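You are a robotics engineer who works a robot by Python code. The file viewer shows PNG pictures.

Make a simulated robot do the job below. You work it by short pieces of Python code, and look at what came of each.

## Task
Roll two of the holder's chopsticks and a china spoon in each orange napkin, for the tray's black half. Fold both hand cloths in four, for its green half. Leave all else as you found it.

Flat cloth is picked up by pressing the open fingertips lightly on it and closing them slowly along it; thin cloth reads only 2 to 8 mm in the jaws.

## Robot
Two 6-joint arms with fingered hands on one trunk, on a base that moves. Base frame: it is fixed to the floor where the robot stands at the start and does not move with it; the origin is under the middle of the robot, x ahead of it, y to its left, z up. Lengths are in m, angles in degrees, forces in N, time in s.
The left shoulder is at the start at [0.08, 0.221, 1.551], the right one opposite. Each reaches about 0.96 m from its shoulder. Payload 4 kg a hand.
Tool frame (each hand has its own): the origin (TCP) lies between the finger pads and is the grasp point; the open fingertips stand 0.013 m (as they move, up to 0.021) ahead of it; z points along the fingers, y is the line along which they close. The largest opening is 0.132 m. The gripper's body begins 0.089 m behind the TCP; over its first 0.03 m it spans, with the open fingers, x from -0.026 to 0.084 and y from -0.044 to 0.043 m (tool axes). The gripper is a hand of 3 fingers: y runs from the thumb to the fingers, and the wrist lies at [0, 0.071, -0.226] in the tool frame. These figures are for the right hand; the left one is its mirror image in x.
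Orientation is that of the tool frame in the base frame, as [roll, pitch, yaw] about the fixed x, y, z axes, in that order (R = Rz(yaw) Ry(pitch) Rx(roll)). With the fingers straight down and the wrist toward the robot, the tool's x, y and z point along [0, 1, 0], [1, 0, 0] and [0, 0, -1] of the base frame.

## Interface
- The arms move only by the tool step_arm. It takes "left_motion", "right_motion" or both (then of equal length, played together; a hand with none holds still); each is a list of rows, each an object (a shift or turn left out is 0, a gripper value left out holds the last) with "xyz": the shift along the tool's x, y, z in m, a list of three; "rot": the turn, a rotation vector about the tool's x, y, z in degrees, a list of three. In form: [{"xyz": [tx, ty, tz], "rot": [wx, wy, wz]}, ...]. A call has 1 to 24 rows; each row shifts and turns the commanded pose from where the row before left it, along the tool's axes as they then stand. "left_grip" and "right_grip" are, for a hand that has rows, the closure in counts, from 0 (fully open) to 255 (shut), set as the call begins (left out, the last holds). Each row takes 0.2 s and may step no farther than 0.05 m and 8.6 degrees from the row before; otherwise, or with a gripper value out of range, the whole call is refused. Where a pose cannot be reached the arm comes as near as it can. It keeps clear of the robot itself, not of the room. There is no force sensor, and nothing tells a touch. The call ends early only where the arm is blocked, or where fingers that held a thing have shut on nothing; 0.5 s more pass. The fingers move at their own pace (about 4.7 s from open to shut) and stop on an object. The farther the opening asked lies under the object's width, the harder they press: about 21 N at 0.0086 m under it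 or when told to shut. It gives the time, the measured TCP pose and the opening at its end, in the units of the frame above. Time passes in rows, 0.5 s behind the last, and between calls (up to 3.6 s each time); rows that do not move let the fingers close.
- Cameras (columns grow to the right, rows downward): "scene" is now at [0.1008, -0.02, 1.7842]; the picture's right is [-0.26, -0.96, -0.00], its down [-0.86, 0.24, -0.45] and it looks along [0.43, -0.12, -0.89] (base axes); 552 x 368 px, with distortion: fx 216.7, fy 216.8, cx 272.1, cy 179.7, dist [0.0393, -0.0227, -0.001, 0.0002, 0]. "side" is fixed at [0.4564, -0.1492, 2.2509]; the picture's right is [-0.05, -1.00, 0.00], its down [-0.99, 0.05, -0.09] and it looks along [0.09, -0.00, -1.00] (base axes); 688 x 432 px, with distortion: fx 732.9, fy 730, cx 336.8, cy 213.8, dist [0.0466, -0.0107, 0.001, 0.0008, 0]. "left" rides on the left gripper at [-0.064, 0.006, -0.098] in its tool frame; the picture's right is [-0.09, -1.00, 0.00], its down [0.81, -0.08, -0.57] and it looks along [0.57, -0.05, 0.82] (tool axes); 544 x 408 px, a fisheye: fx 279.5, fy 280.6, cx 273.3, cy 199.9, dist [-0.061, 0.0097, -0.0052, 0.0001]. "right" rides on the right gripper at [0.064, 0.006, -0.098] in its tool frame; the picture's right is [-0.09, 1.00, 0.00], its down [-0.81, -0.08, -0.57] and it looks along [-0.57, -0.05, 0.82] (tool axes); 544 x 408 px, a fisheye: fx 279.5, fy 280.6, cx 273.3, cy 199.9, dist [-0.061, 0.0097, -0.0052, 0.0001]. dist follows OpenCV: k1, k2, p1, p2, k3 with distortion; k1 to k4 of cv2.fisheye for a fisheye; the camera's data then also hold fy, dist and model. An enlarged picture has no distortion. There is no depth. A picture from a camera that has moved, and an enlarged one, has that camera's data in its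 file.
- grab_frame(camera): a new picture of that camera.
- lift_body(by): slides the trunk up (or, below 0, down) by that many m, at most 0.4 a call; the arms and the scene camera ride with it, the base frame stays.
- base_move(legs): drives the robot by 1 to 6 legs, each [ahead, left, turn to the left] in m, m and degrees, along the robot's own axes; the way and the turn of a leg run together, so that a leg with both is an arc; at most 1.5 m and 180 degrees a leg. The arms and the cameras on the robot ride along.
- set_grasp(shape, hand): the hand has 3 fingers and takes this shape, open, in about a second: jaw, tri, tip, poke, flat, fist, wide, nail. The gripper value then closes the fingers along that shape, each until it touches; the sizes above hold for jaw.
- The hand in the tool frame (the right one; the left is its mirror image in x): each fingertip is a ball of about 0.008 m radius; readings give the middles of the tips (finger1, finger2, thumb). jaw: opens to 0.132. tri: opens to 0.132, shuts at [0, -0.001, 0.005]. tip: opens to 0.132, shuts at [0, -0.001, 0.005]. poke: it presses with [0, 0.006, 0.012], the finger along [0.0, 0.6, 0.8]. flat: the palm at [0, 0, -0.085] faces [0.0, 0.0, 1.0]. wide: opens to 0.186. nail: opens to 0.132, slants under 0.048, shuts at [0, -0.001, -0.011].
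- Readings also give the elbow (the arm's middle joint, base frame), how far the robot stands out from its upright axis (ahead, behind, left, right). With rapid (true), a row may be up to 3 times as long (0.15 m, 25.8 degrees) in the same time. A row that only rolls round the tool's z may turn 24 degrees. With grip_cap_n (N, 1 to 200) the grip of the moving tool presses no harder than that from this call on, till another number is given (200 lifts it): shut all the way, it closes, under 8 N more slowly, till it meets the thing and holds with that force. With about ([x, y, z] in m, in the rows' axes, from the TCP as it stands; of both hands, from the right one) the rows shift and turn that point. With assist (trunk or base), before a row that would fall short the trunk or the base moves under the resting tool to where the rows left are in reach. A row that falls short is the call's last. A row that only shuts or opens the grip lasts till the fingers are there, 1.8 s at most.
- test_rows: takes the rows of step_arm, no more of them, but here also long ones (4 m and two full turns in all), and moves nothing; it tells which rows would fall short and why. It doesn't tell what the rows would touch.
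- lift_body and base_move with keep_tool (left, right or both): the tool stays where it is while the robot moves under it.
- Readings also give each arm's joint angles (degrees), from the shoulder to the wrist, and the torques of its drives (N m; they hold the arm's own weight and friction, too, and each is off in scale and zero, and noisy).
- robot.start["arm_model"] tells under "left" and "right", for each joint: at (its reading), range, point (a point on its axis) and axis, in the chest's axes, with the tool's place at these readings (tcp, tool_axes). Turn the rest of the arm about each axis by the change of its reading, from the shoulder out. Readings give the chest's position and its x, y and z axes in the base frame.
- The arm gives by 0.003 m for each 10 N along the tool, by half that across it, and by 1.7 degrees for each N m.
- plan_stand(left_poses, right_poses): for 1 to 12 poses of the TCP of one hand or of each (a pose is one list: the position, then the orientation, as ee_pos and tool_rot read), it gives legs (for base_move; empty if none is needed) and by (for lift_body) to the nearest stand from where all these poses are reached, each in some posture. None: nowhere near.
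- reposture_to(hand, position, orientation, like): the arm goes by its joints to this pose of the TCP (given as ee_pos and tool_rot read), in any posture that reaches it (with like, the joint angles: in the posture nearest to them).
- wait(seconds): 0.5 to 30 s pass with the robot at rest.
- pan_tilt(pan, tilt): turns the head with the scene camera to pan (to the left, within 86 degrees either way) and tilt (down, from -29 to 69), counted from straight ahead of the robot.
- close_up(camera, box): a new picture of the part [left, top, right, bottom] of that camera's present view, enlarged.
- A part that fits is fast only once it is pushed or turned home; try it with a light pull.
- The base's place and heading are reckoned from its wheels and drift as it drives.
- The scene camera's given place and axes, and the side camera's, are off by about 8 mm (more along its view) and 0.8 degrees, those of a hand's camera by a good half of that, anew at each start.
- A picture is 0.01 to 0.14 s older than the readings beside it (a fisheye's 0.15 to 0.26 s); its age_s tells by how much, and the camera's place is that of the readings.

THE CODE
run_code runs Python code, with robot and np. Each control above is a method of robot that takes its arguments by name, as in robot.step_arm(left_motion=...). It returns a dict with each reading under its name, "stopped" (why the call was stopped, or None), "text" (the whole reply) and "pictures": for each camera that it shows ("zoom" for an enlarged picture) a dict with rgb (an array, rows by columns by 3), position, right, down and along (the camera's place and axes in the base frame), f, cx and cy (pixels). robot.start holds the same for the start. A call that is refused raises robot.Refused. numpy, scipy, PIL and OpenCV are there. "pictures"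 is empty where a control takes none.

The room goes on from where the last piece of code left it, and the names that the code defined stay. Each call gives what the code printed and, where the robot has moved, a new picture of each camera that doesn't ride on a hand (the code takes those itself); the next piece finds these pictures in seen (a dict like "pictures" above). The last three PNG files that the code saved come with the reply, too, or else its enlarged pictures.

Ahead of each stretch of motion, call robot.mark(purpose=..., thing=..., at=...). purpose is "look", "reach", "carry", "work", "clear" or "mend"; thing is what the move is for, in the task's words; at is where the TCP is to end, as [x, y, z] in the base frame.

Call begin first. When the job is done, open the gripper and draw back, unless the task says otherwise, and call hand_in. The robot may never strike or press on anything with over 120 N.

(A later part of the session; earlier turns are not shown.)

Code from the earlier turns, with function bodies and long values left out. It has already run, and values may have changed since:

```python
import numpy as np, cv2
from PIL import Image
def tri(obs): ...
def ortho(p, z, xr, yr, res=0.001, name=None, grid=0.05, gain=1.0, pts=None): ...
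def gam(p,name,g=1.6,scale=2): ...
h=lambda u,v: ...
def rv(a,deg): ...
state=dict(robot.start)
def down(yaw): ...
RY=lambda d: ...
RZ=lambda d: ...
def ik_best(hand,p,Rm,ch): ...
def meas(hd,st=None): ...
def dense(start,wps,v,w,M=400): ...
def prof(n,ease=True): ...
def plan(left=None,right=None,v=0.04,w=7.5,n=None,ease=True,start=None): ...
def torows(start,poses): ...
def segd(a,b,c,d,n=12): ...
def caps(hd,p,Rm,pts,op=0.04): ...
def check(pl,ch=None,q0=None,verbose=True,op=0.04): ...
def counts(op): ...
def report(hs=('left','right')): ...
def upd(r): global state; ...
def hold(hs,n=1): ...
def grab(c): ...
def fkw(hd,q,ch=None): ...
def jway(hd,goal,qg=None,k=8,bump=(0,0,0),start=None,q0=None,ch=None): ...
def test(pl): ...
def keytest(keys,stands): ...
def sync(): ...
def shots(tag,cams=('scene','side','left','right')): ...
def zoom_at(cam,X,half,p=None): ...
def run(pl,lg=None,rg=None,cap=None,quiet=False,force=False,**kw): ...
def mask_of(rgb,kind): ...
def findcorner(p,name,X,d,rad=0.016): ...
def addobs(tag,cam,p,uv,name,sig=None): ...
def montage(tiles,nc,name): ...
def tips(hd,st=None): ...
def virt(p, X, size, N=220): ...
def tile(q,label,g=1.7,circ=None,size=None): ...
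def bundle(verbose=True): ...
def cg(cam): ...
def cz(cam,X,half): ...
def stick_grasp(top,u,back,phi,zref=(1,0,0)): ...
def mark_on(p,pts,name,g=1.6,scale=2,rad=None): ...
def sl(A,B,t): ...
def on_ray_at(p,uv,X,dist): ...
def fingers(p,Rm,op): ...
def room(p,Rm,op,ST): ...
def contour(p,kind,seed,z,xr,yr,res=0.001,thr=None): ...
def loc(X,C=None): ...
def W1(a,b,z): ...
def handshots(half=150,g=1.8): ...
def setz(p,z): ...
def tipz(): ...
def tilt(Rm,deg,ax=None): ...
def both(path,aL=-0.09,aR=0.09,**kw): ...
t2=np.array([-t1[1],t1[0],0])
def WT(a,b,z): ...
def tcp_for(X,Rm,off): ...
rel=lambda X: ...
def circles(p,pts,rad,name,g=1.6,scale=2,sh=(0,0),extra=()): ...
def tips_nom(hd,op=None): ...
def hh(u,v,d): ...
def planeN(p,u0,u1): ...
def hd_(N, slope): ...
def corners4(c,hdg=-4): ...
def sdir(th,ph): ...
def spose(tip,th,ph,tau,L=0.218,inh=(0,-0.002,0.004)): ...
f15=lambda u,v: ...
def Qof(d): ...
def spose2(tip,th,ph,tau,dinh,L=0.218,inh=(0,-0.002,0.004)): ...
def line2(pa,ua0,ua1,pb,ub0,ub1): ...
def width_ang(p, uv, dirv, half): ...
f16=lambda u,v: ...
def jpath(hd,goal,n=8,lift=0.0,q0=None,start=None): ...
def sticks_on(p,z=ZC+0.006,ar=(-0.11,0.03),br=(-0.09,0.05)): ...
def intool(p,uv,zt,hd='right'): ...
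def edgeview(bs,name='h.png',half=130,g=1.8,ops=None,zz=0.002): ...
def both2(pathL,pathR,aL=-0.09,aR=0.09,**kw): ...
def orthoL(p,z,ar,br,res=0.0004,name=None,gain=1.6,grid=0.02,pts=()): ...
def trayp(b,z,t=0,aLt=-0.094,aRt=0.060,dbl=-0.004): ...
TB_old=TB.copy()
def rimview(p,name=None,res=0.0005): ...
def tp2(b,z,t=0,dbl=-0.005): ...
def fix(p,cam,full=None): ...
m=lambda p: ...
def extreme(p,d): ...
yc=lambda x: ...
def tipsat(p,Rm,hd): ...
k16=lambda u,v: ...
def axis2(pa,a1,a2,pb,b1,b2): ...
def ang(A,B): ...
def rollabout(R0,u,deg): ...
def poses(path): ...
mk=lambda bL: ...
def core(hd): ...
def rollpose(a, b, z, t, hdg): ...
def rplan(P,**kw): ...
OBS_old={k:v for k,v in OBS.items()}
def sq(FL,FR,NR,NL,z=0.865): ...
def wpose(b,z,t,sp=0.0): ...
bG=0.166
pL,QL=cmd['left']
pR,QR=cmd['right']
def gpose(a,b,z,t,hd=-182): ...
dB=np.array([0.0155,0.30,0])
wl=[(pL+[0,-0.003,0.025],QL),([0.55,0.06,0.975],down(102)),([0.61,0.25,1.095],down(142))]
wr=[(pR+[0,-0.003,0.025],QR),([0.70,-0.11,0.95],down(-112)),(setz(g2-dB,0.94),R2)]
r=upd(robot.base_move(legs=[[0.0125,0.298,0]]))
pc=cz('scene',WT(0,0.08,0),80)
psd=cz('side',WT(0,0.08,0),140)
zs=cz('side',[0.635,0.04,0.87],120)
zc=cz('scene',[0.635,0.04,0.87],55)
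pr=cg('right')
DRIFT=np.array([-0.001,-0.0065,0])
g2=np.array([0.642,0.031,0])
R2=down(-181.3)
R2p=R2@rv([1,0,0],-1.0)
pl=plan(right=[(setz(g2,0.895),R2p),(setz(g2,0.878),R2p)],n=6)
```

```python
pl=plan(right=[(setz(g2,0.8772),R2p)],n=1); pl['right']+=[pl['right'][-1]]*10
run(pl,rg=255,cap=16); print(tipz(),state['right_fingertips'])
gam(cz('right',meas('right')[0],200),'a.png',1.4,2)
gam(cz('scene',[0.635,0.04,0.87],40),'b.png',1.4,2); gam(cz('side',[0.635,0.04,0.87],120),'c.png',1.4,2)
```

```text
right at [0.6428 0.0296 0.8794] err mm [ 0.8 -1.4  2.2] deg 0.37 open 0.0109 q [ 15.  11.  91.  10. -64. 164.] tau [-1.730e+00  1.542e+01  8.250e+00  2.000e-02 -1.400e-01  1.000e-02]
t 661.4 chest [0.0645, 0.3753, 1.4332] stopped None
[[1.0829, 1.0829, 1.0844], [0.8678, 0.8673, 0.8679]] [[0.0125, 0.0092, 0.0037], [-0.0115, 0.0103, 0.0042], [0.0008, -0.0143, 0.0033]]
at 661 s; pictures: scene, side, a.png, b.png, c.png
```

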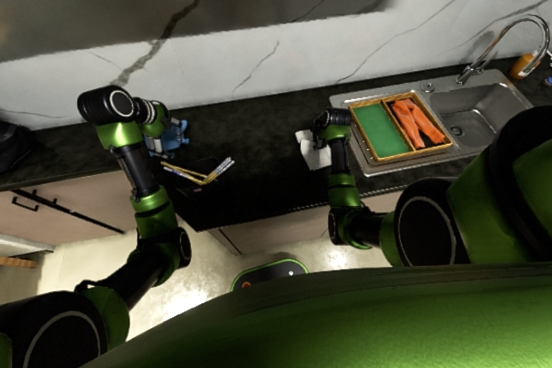

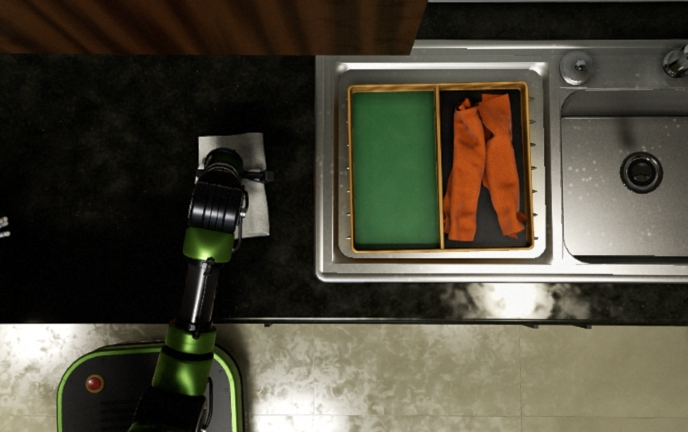

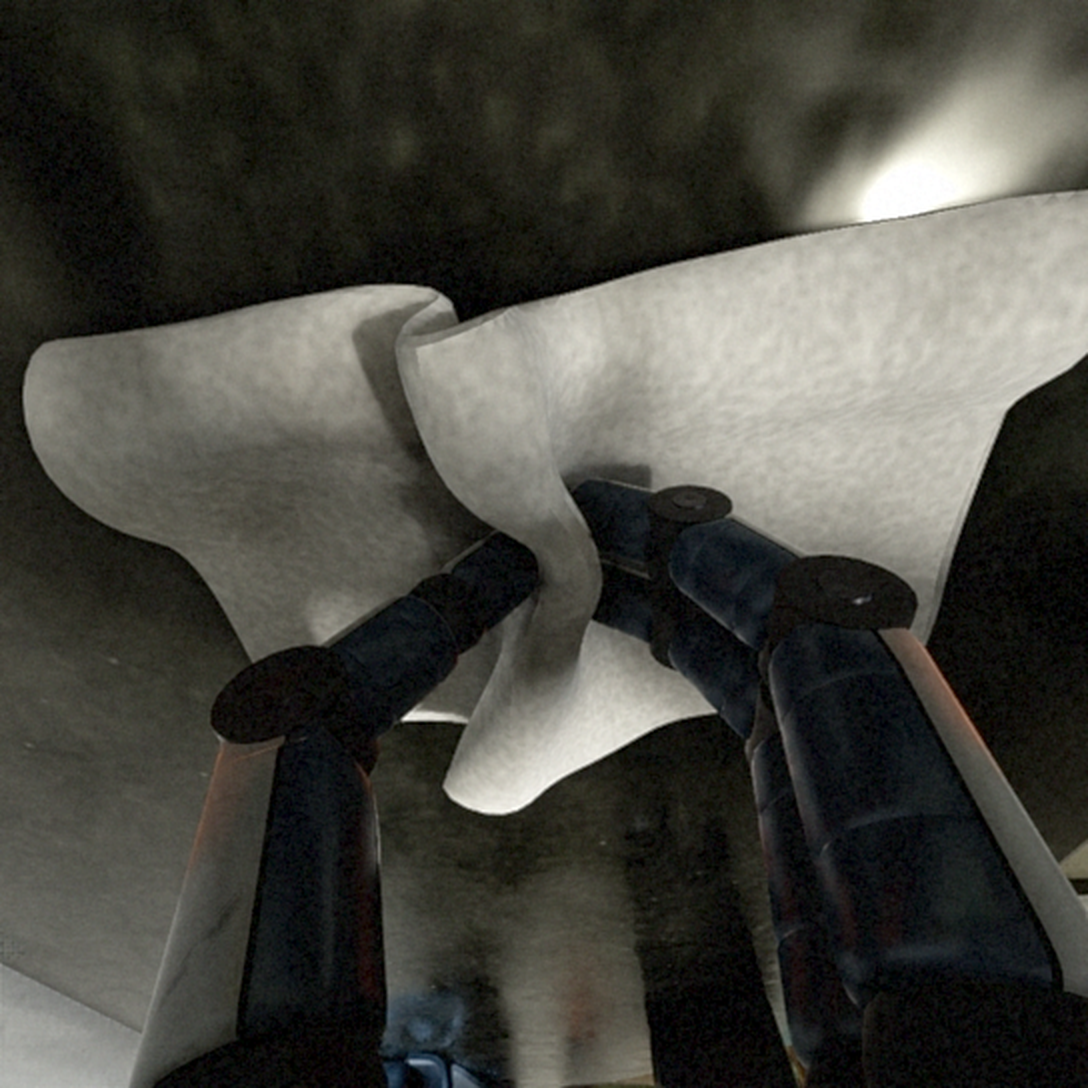

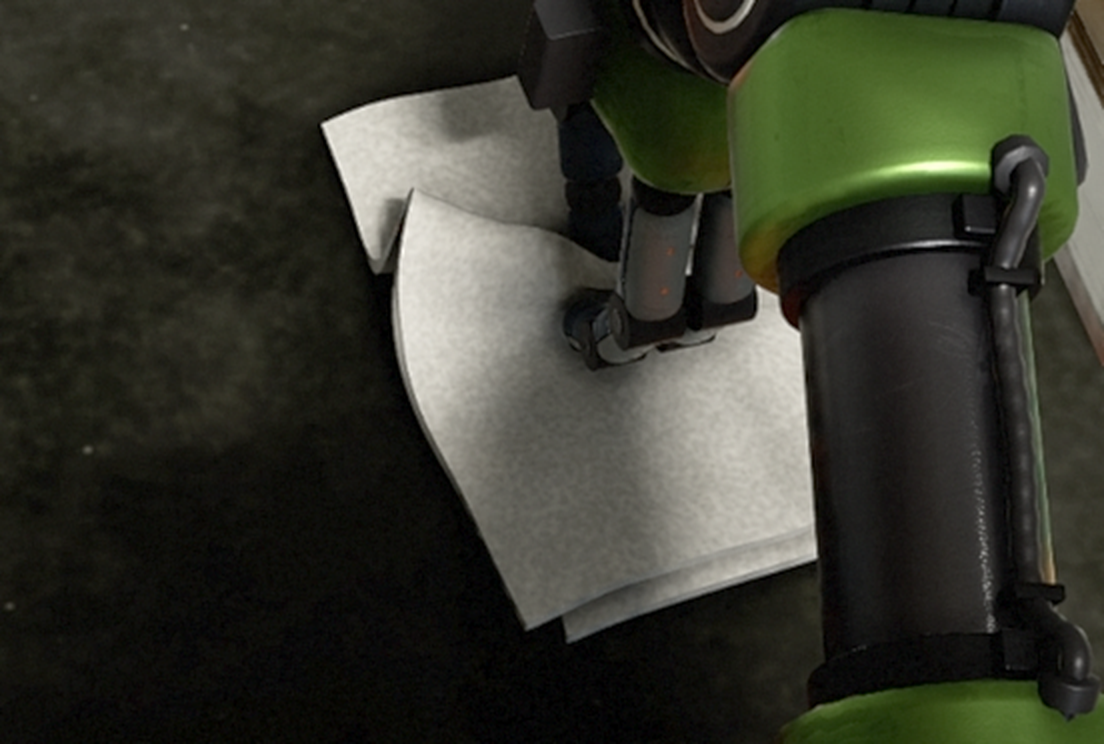

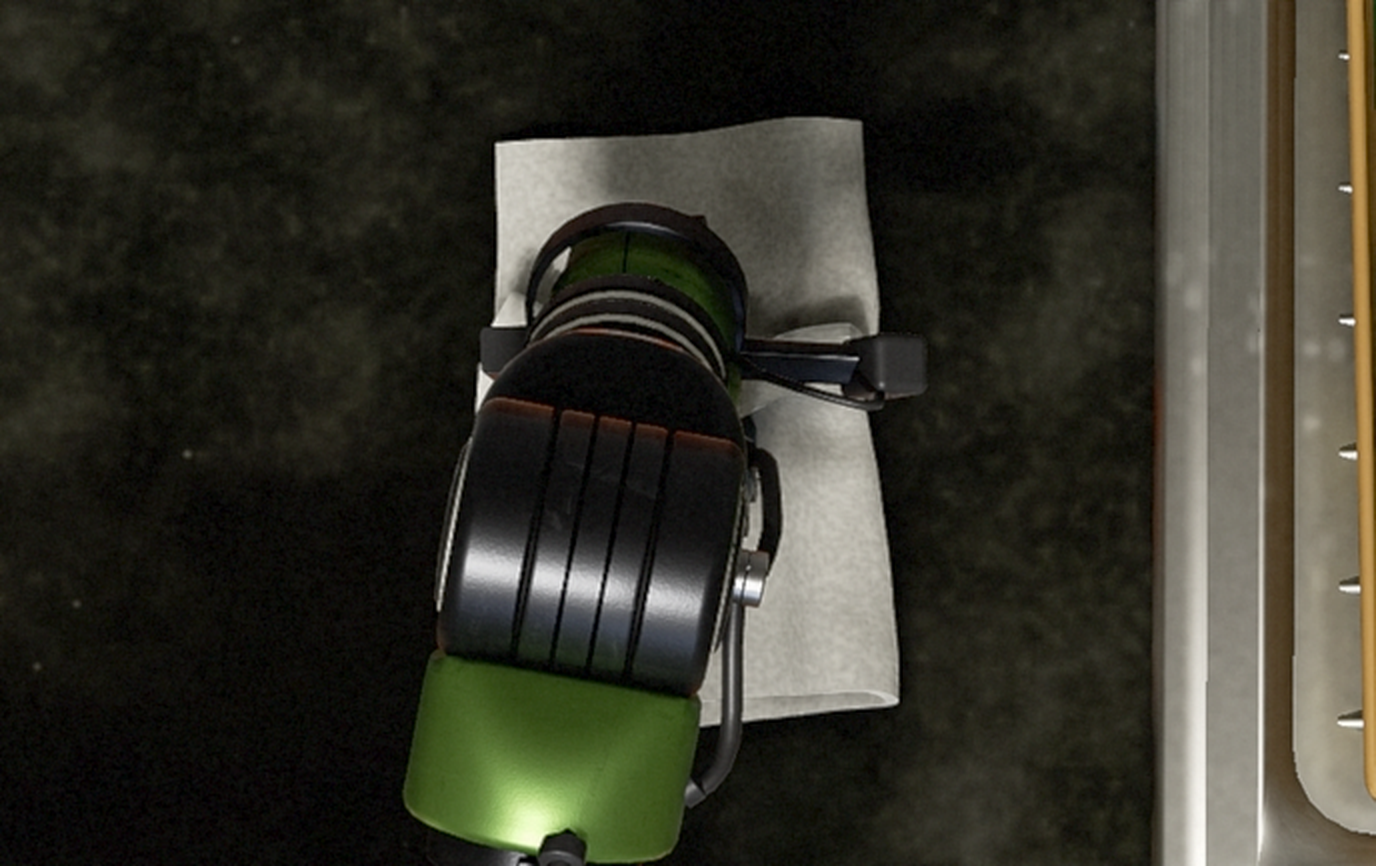

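```python
robot.mark(purpose='carry',thing="white hand cloth, folded in four, to the tray's green half",at=WT(0.02,bG,0.035).round(3).tolist())
PG=[(setz(g2,0.93),R2),(setz(g2+[0.012,-0.02,0],0.985),R2),(setz(g2+[0.04,-0.09,0],1.012),rv(t2,-4)@R2)]
pl=plan(right=PG,v=0.018); check(pl,op=0.01); run(pl)
pr=cz('right',meas('right')[0],204); gam(pr,'a.png',1.4,2)
Xh=meas('right')[0]-[0,0,0.05]
zc=cz('scene',Xh,40); zs=cz('side',Xh,80); gam(zc,'b.png',1.4,2); gam(zs,'c.png',1.4,2)
```

```text
right 13 rows; ik err 0.0000 0.0 qmin [ 15.  11.  91.  10. -79. 159.] qmax [ 24.  24. 100.  17. -65. 166.] end [ 24.  24.  94.  17. -77. 159.] dq 3.0
   near: {}
right at [ 0.6817 -0.0611  1.0112] err mm [-0.3 -2.1 -0.8] deg 0.25 open 0.0102 q [ 25.  23.  96.  17. -78. 159.] tau [-2.28 25.39 11.8   0.12  0.17  0.05]
t 665.1 chest [0.0656, 0.3745, 1.4332] stopped None
at 666 s; pictures: scene, side, a.png, b.png, c.png
```

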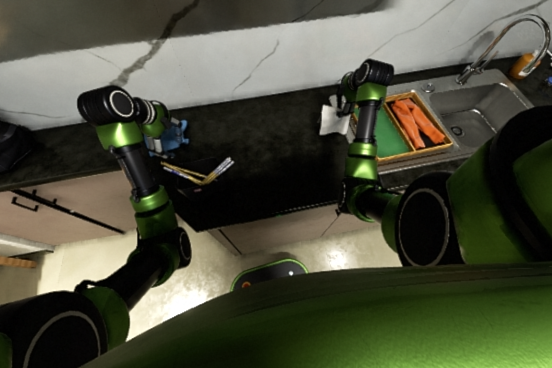

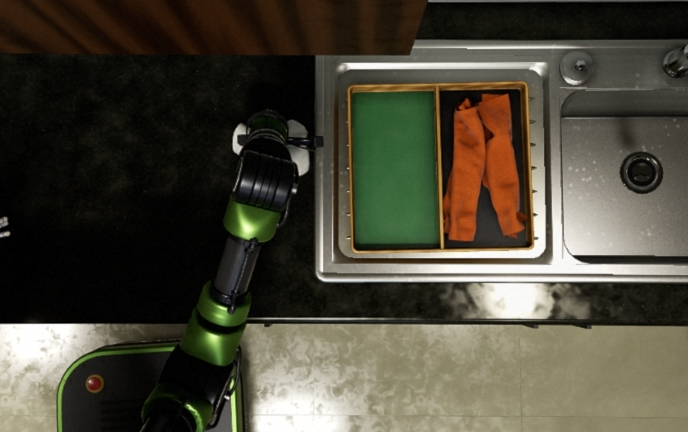

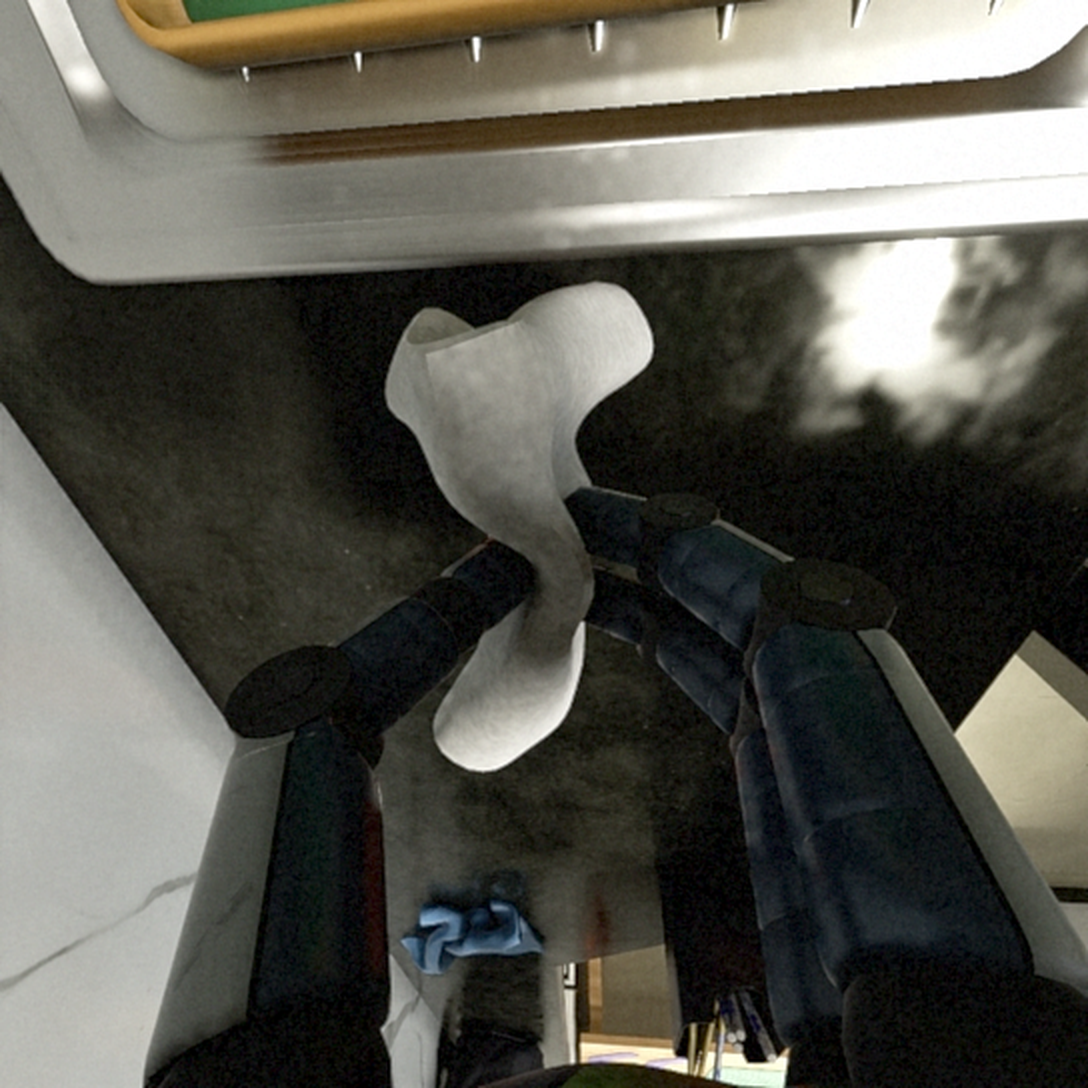

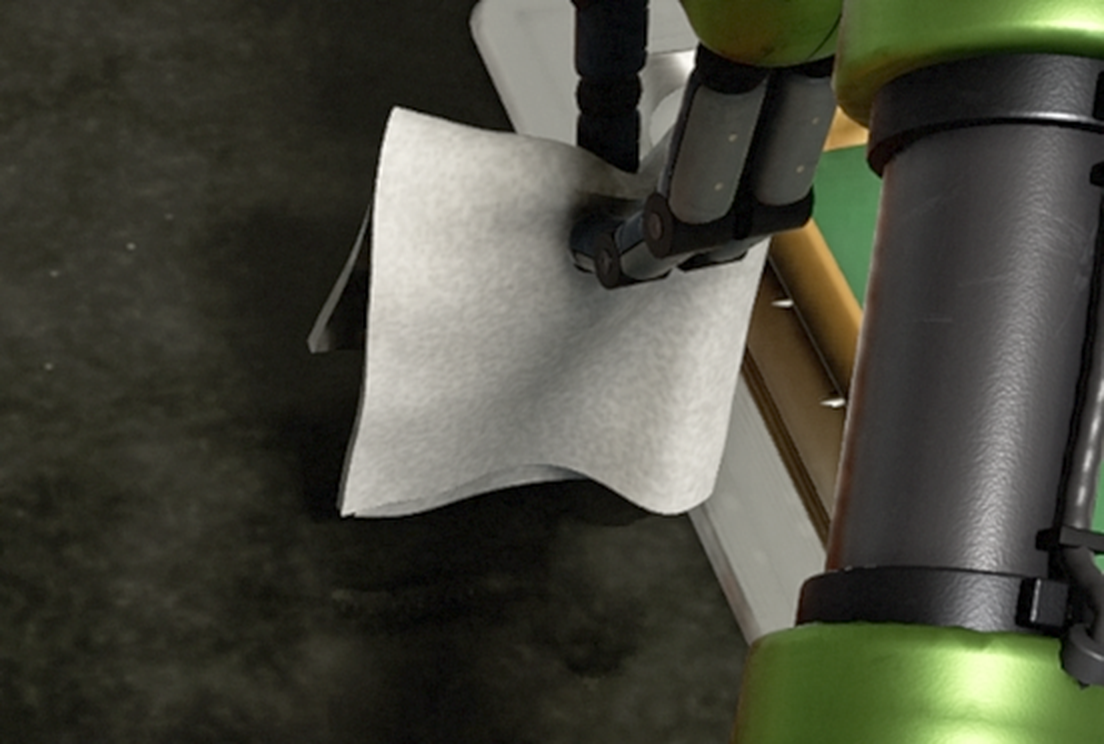

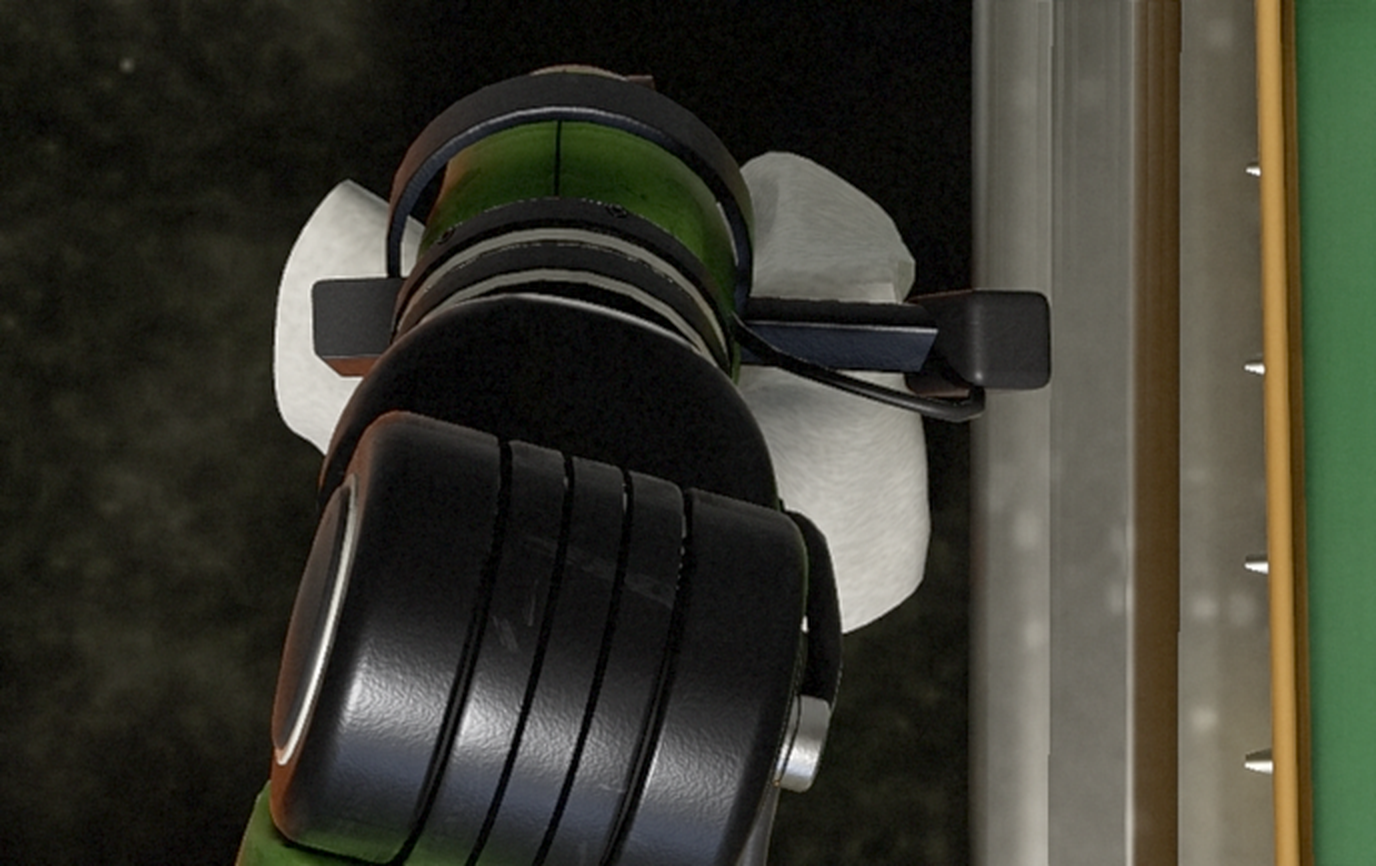

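```python
bT=0.160
PG=[gpose(0.062,bT+0.07,1.012,18),gpose(0.06,bT+0.01,1.003,30),gpose(0.052,bT,0.982,38)]
pl=plan(right=PG,v=0.03); check(pl,op=0.01)
PL2=[gpose(0.02,bT,0.962,38),gpose(-0.02,bT,0.947,38),gpose(-0.06,bT,0.926,37),gpose(-0.09,bT,0.914,36)]
check(plan(right=PL2,start={'right':PG[-1]},v=0.015),op=0.01)
run(pl)
pr=cz('right',meas('right')[0],204); gam(pr,'a.png',1.4,2)
Xh=meas('right')[0]-[0,0,0.05]
zc=cz('scene',Xh,40); zs=cz('side',Xh,90); gam(zc,'b.png',1.4,2); gam(zs,'c.png',1.4,2)
```

```text
right 11 rows; ik err 0.0000 0.0 qmin [ 26.  24.  63.  18. -76. 106.] qmax [ 49.  33.  93.  71. -50. 158.] end [ 49.  31.  63.  71. -50. 106.] dq 10.0
   near: {}
right 13 rows; ik err 0.0000 0.0 qmin [ 49.  17.  64.  71. -61. 100.] qmax [ 61.  30.  75.  73. -50. 105.] end [ 61.  17.  75.  73. -61. 100.] dq 2.0
   near: {}
right at [ 0.7034 -0.2846  0.9816] err mm [-0.2 -1.2 -0.4] deg 0.22 open 0.0093 q [ 49.  30.  65.  70. -50. 107.] tau [-1.540e+00  2.759e+01  1.162e+01  1.020e+00  2.000e-02  0.000e+00]
t 669.7 chest [0.0654, 0.3736, 1.4332] stopped None
at 671 s; pictures: scene, side, a.png, b.png, c.png
```

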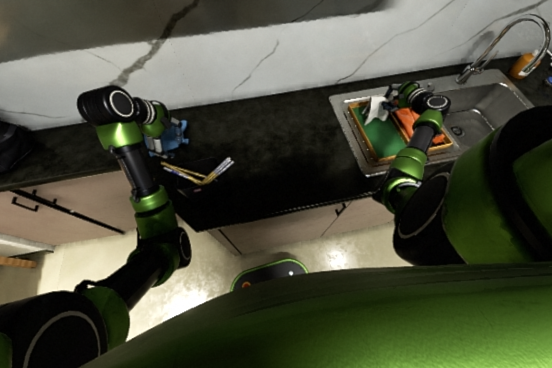

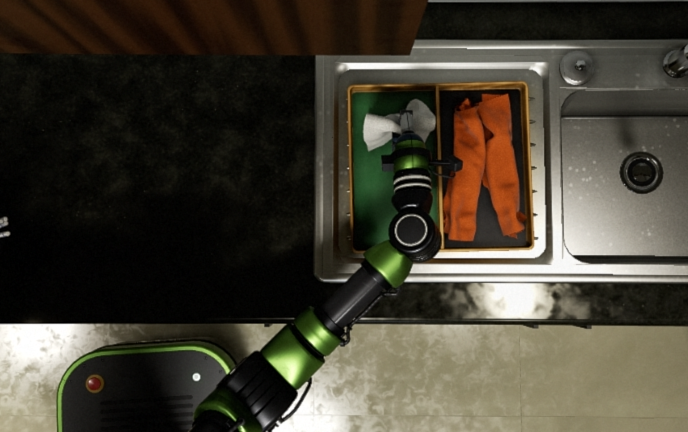

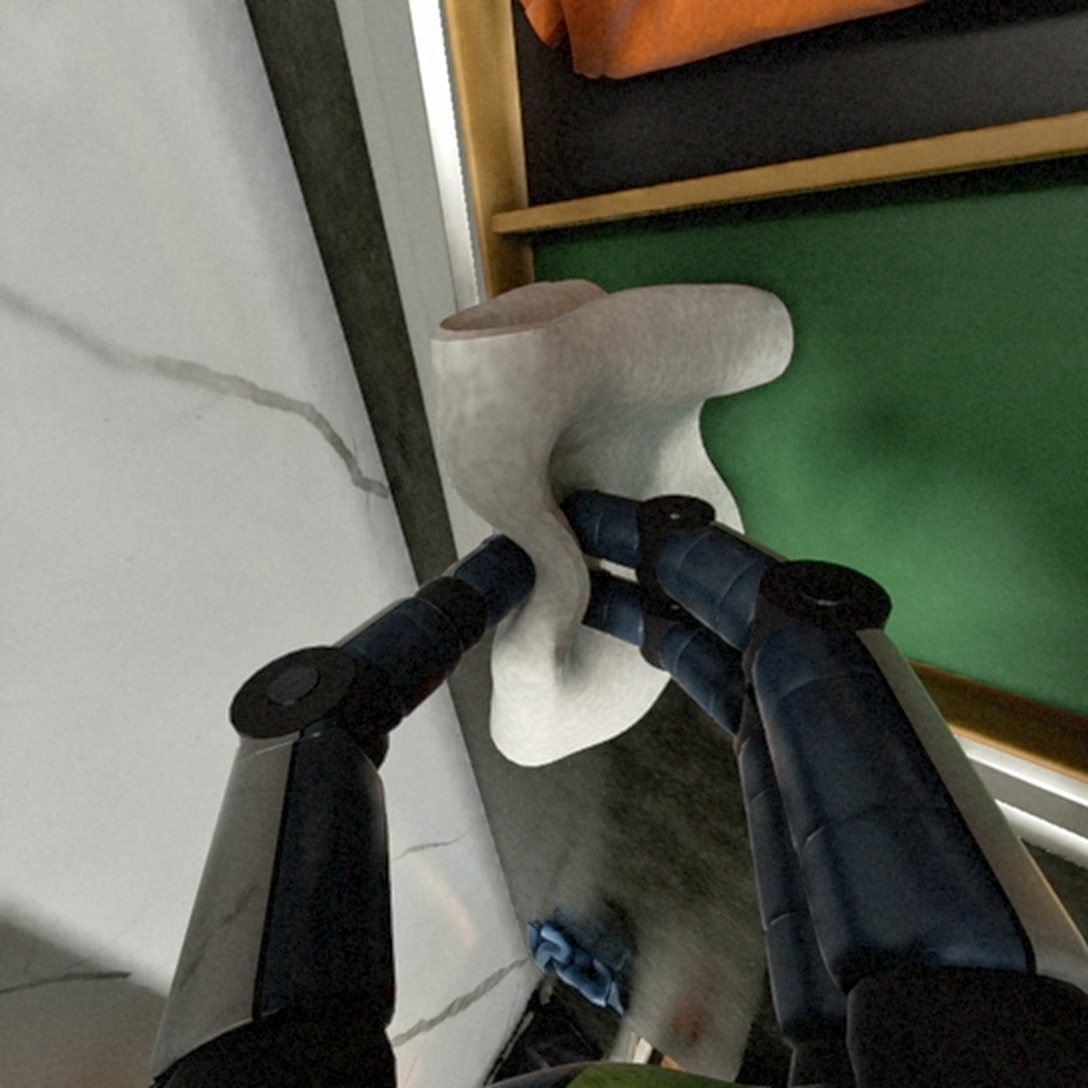

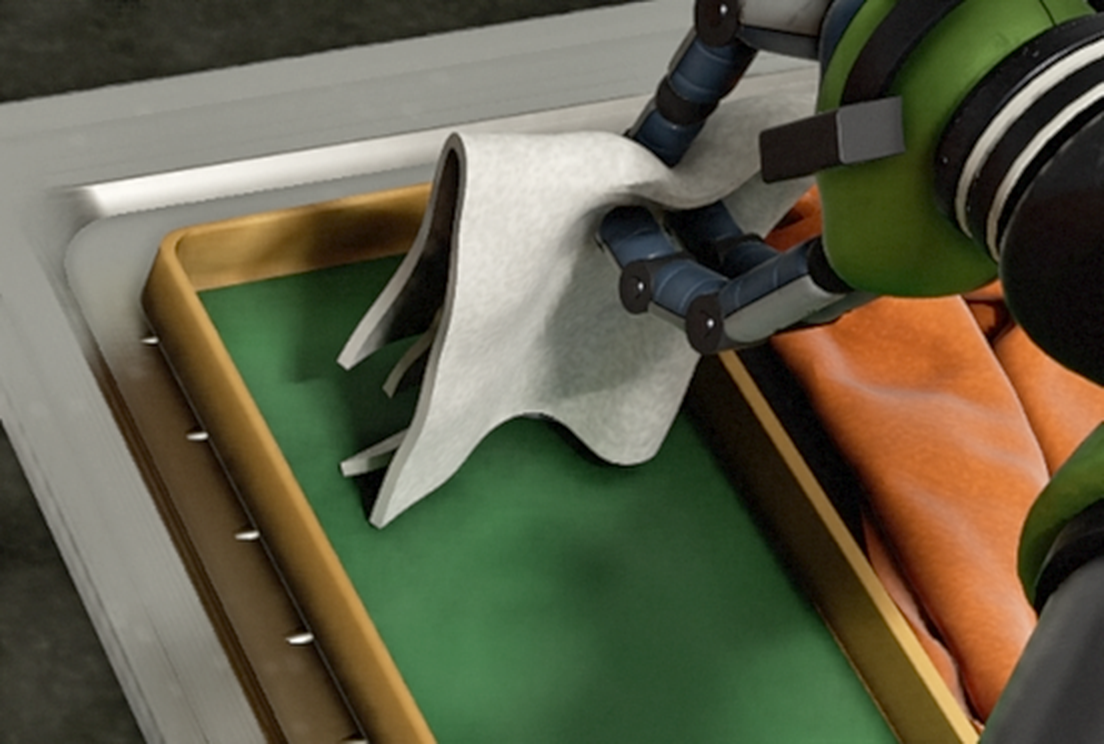

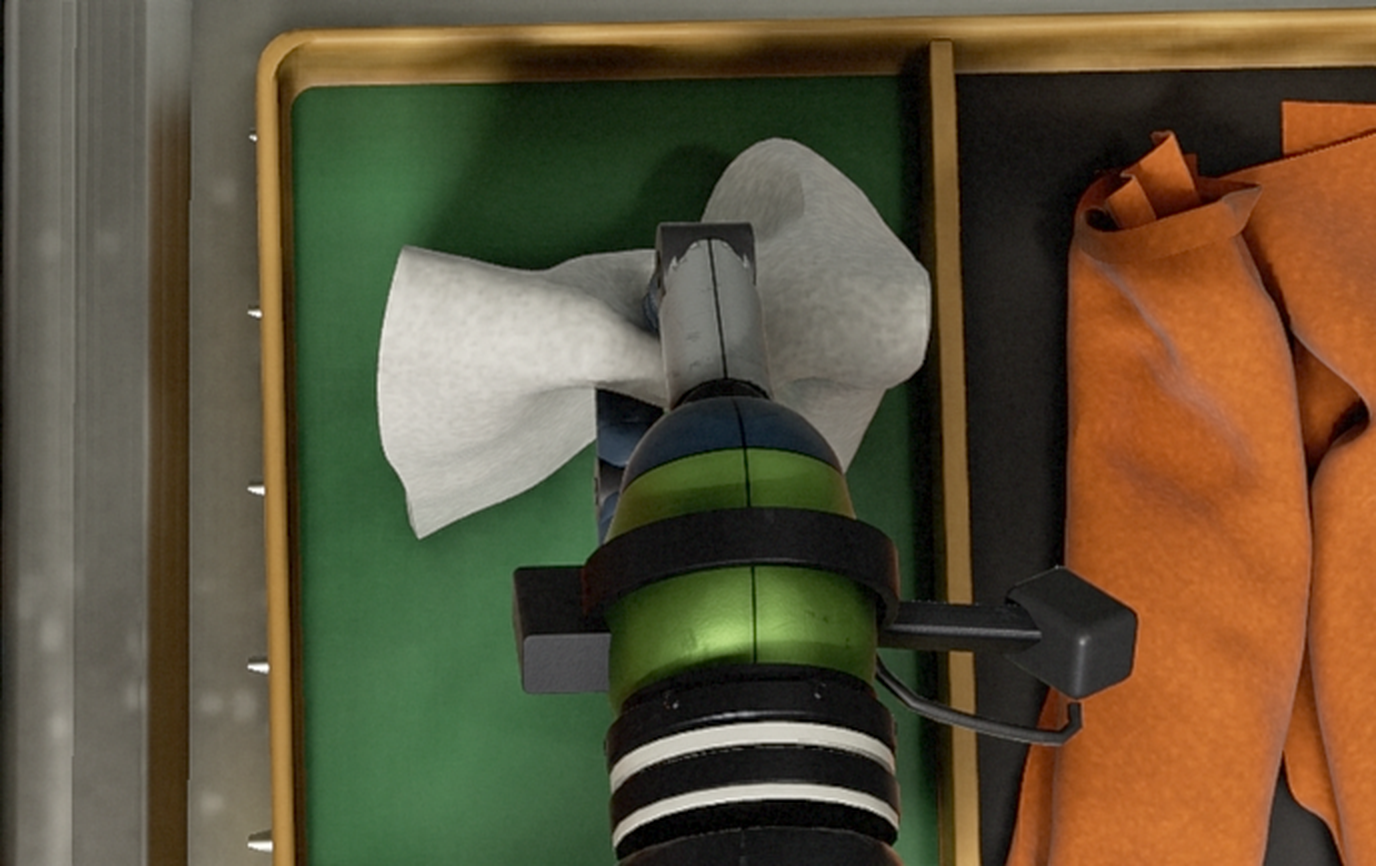

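```python
print(tri([(zc,h(378,528)),(zs,h(420,538))])); print(tri([(zc,h(455,134)),(zs,h(400,375))]))
print(tri([(zc,h(635,465)),(pr,h(790,345))])); print(meas('right')[0])
```

```text
(array([ 0.69003518, -0.22953148,  0.86638588]), [0.0001, 0.0001])
(array([ 0.70968889, -0.21293925,  1.01439641]), [0.0095, 0.0095])
(array([ 0.68438077, -0.31876397,  0.87431092]), [0.001, 0.001])
[ 0.7034 -0.2846  0.9816]
at 671 s; pictures: none, as the robot has not moved
```

```python
bT=0.164
PL2=[gpose(0.025,bT,0.973,38),gpose(0.0,bT,0.963,38),gpose(-0.04,bT,0.941,38)]
pl=plan(right=PL2,v=0.012); run(pl)
pr=cz('right',meas('right')[0],204); gam(pr,'a.png',1.4,2)
Xh=meas('right')[0]-[-0.03,0,0.04]
zc=cz('scene',Xh,40); zs=cz('side',Xh,90); gam(zc,'b.png',1.4,2); gam(zs,'c.png',1.4,2)
```

```text
right at [ 0.612  -0.2766  0.9405] err mm [ 0.3 -0.4 -0.5] deg 0.20 open 0.0093 q [ 56.  19.  74.  73. -57. 103.] tau [-1.37 23.75 11.34  1.06 -0.25  0.04]
t 674.4 chest [0.065, 0.3737, 1.4332] stopped None
at 674 s; pictures: scene, side, a.png, b.png, c.png
```

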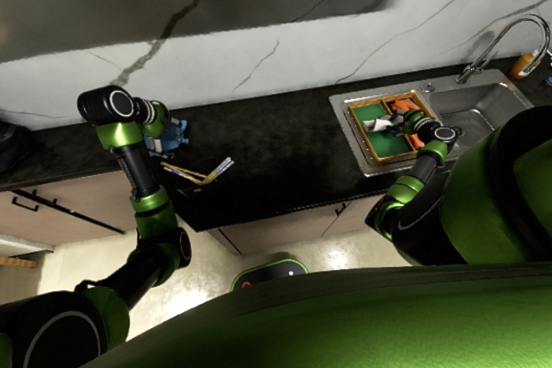

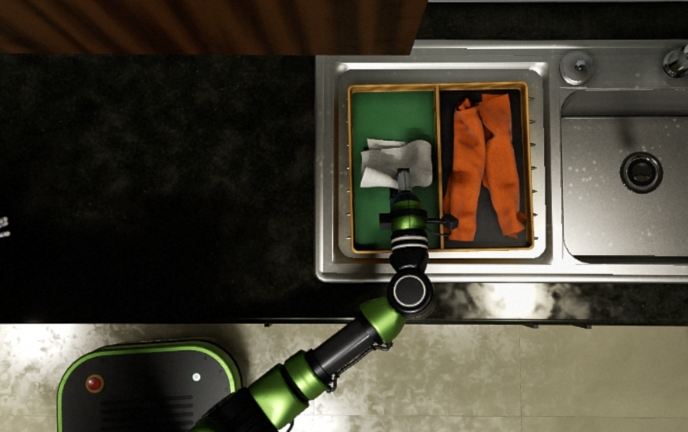

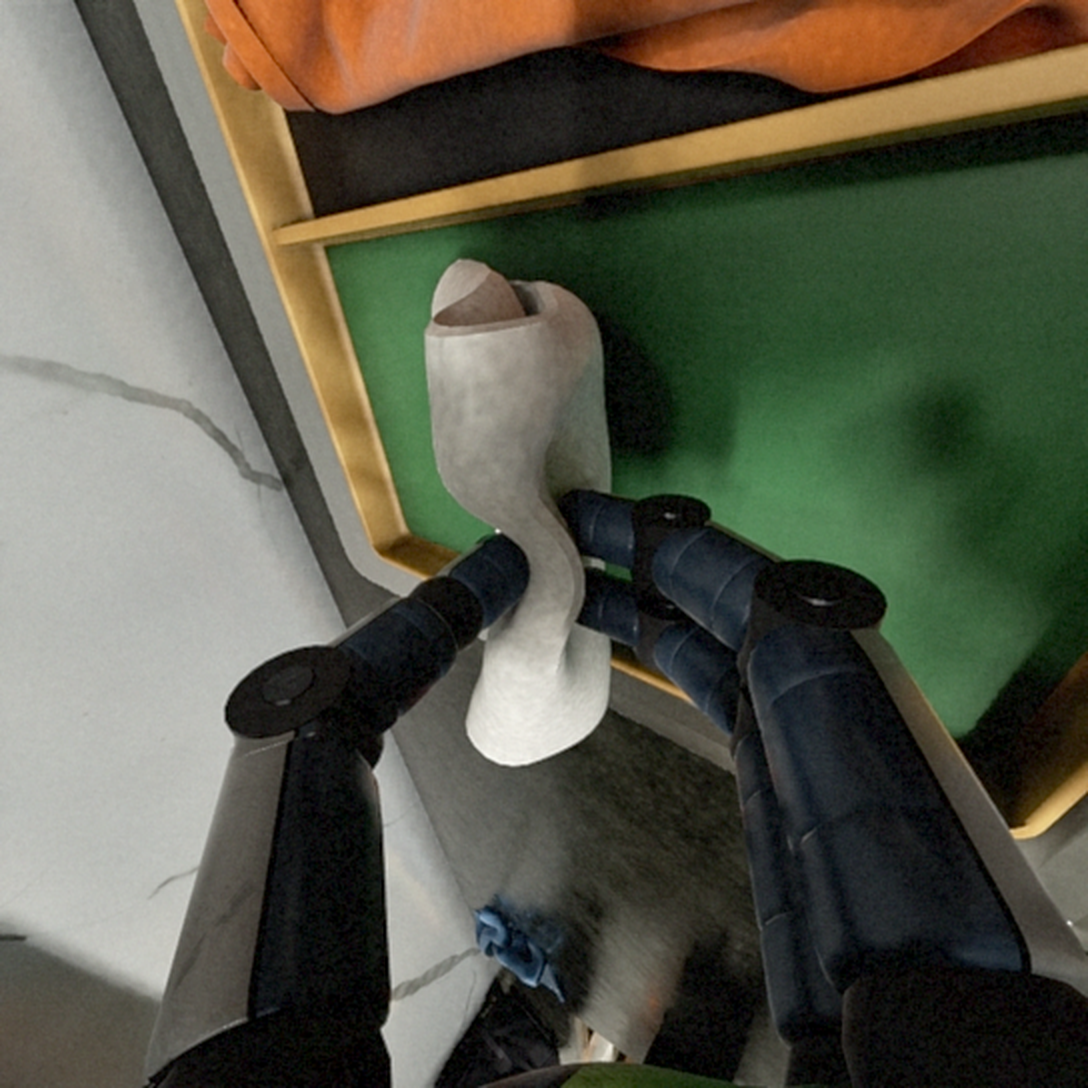

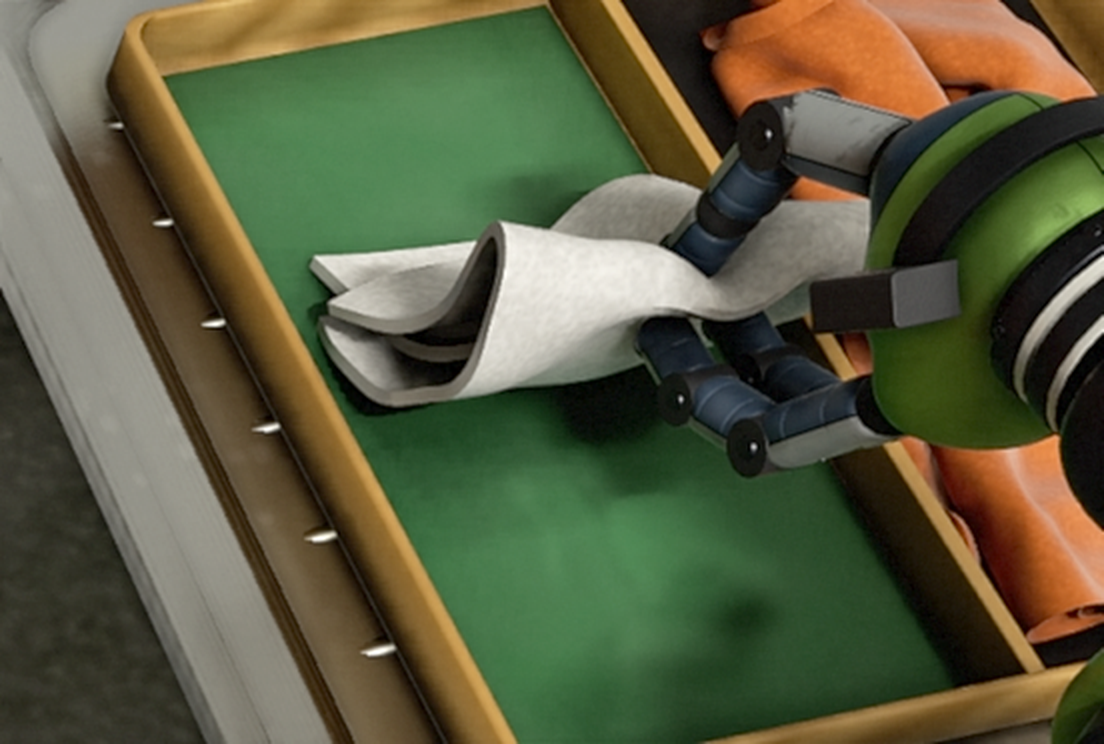

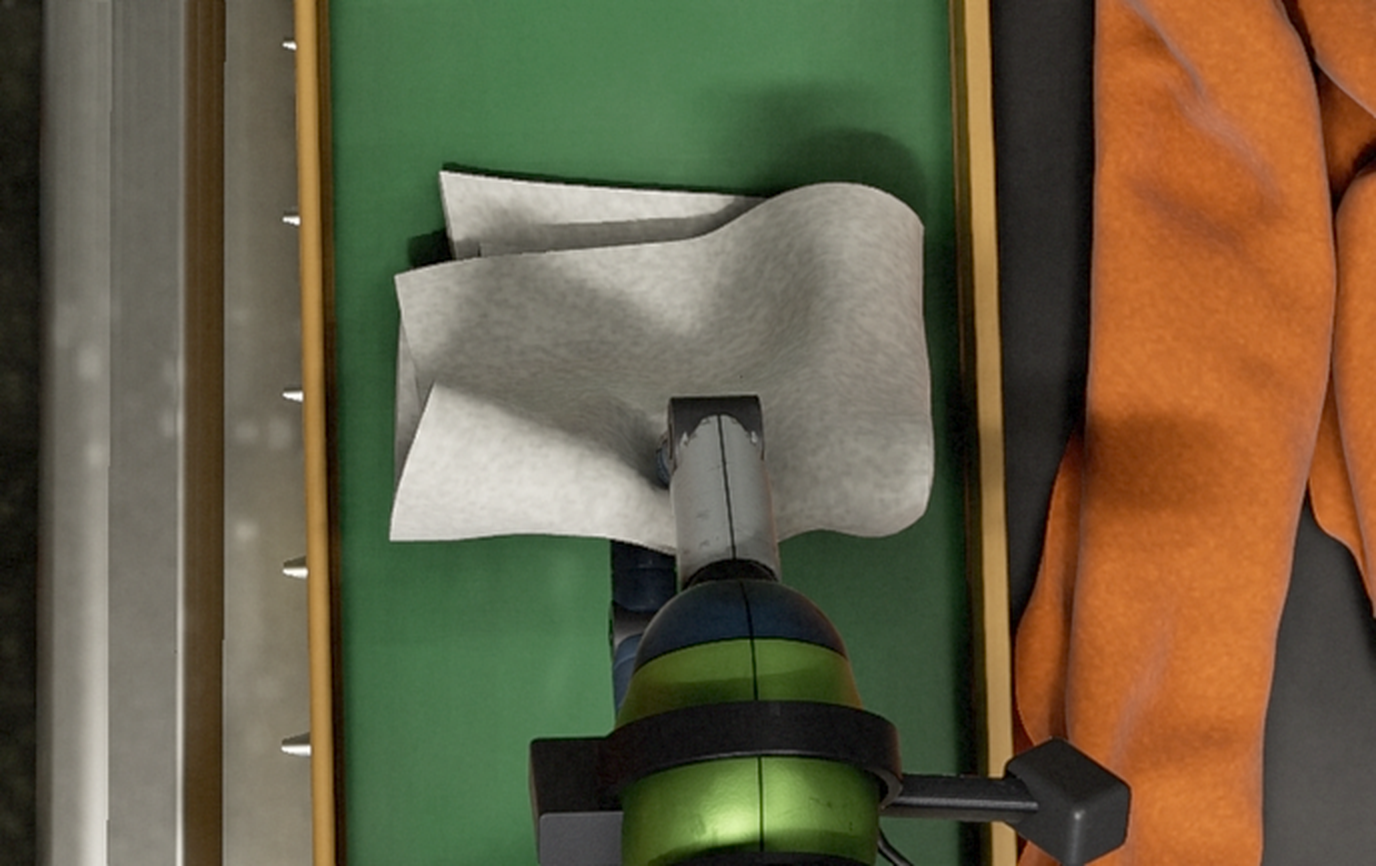

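```python
PL3=[gpose(-0.068,bT,0.923,39),gpose(-0.088,bT,0.913,40)]
pl=plan(right=PL3,v=0.012); run(pl)
pr=cz('right',meas('right')[0],204); gam(pr,'a.png',1.4,2)
Xh=meas('right')[0]-[-0.03,0,0.03]
zc=cz('scene',Xh,36); zs=cz('side',Xh,90); gam(zc,'b.png',1.4,2); gam(zs,'c.png',1.4,2)
```

```text
right at [ 0.5641 -0.2748  0.9127] err mm [ 0.3 -0.3 -0.3] deg 0.37 open 0.0093 q [ 62.  15.  75.  78. -60.  96.] tau [-1.4  21.04 11.27  1.16 -0.38 -0.05]
t 676.1 chest [0.0646, 0.3738, 1.4332] stopped None
at 676 s; pictures: scene, side, a.png, b.png, c.png
```

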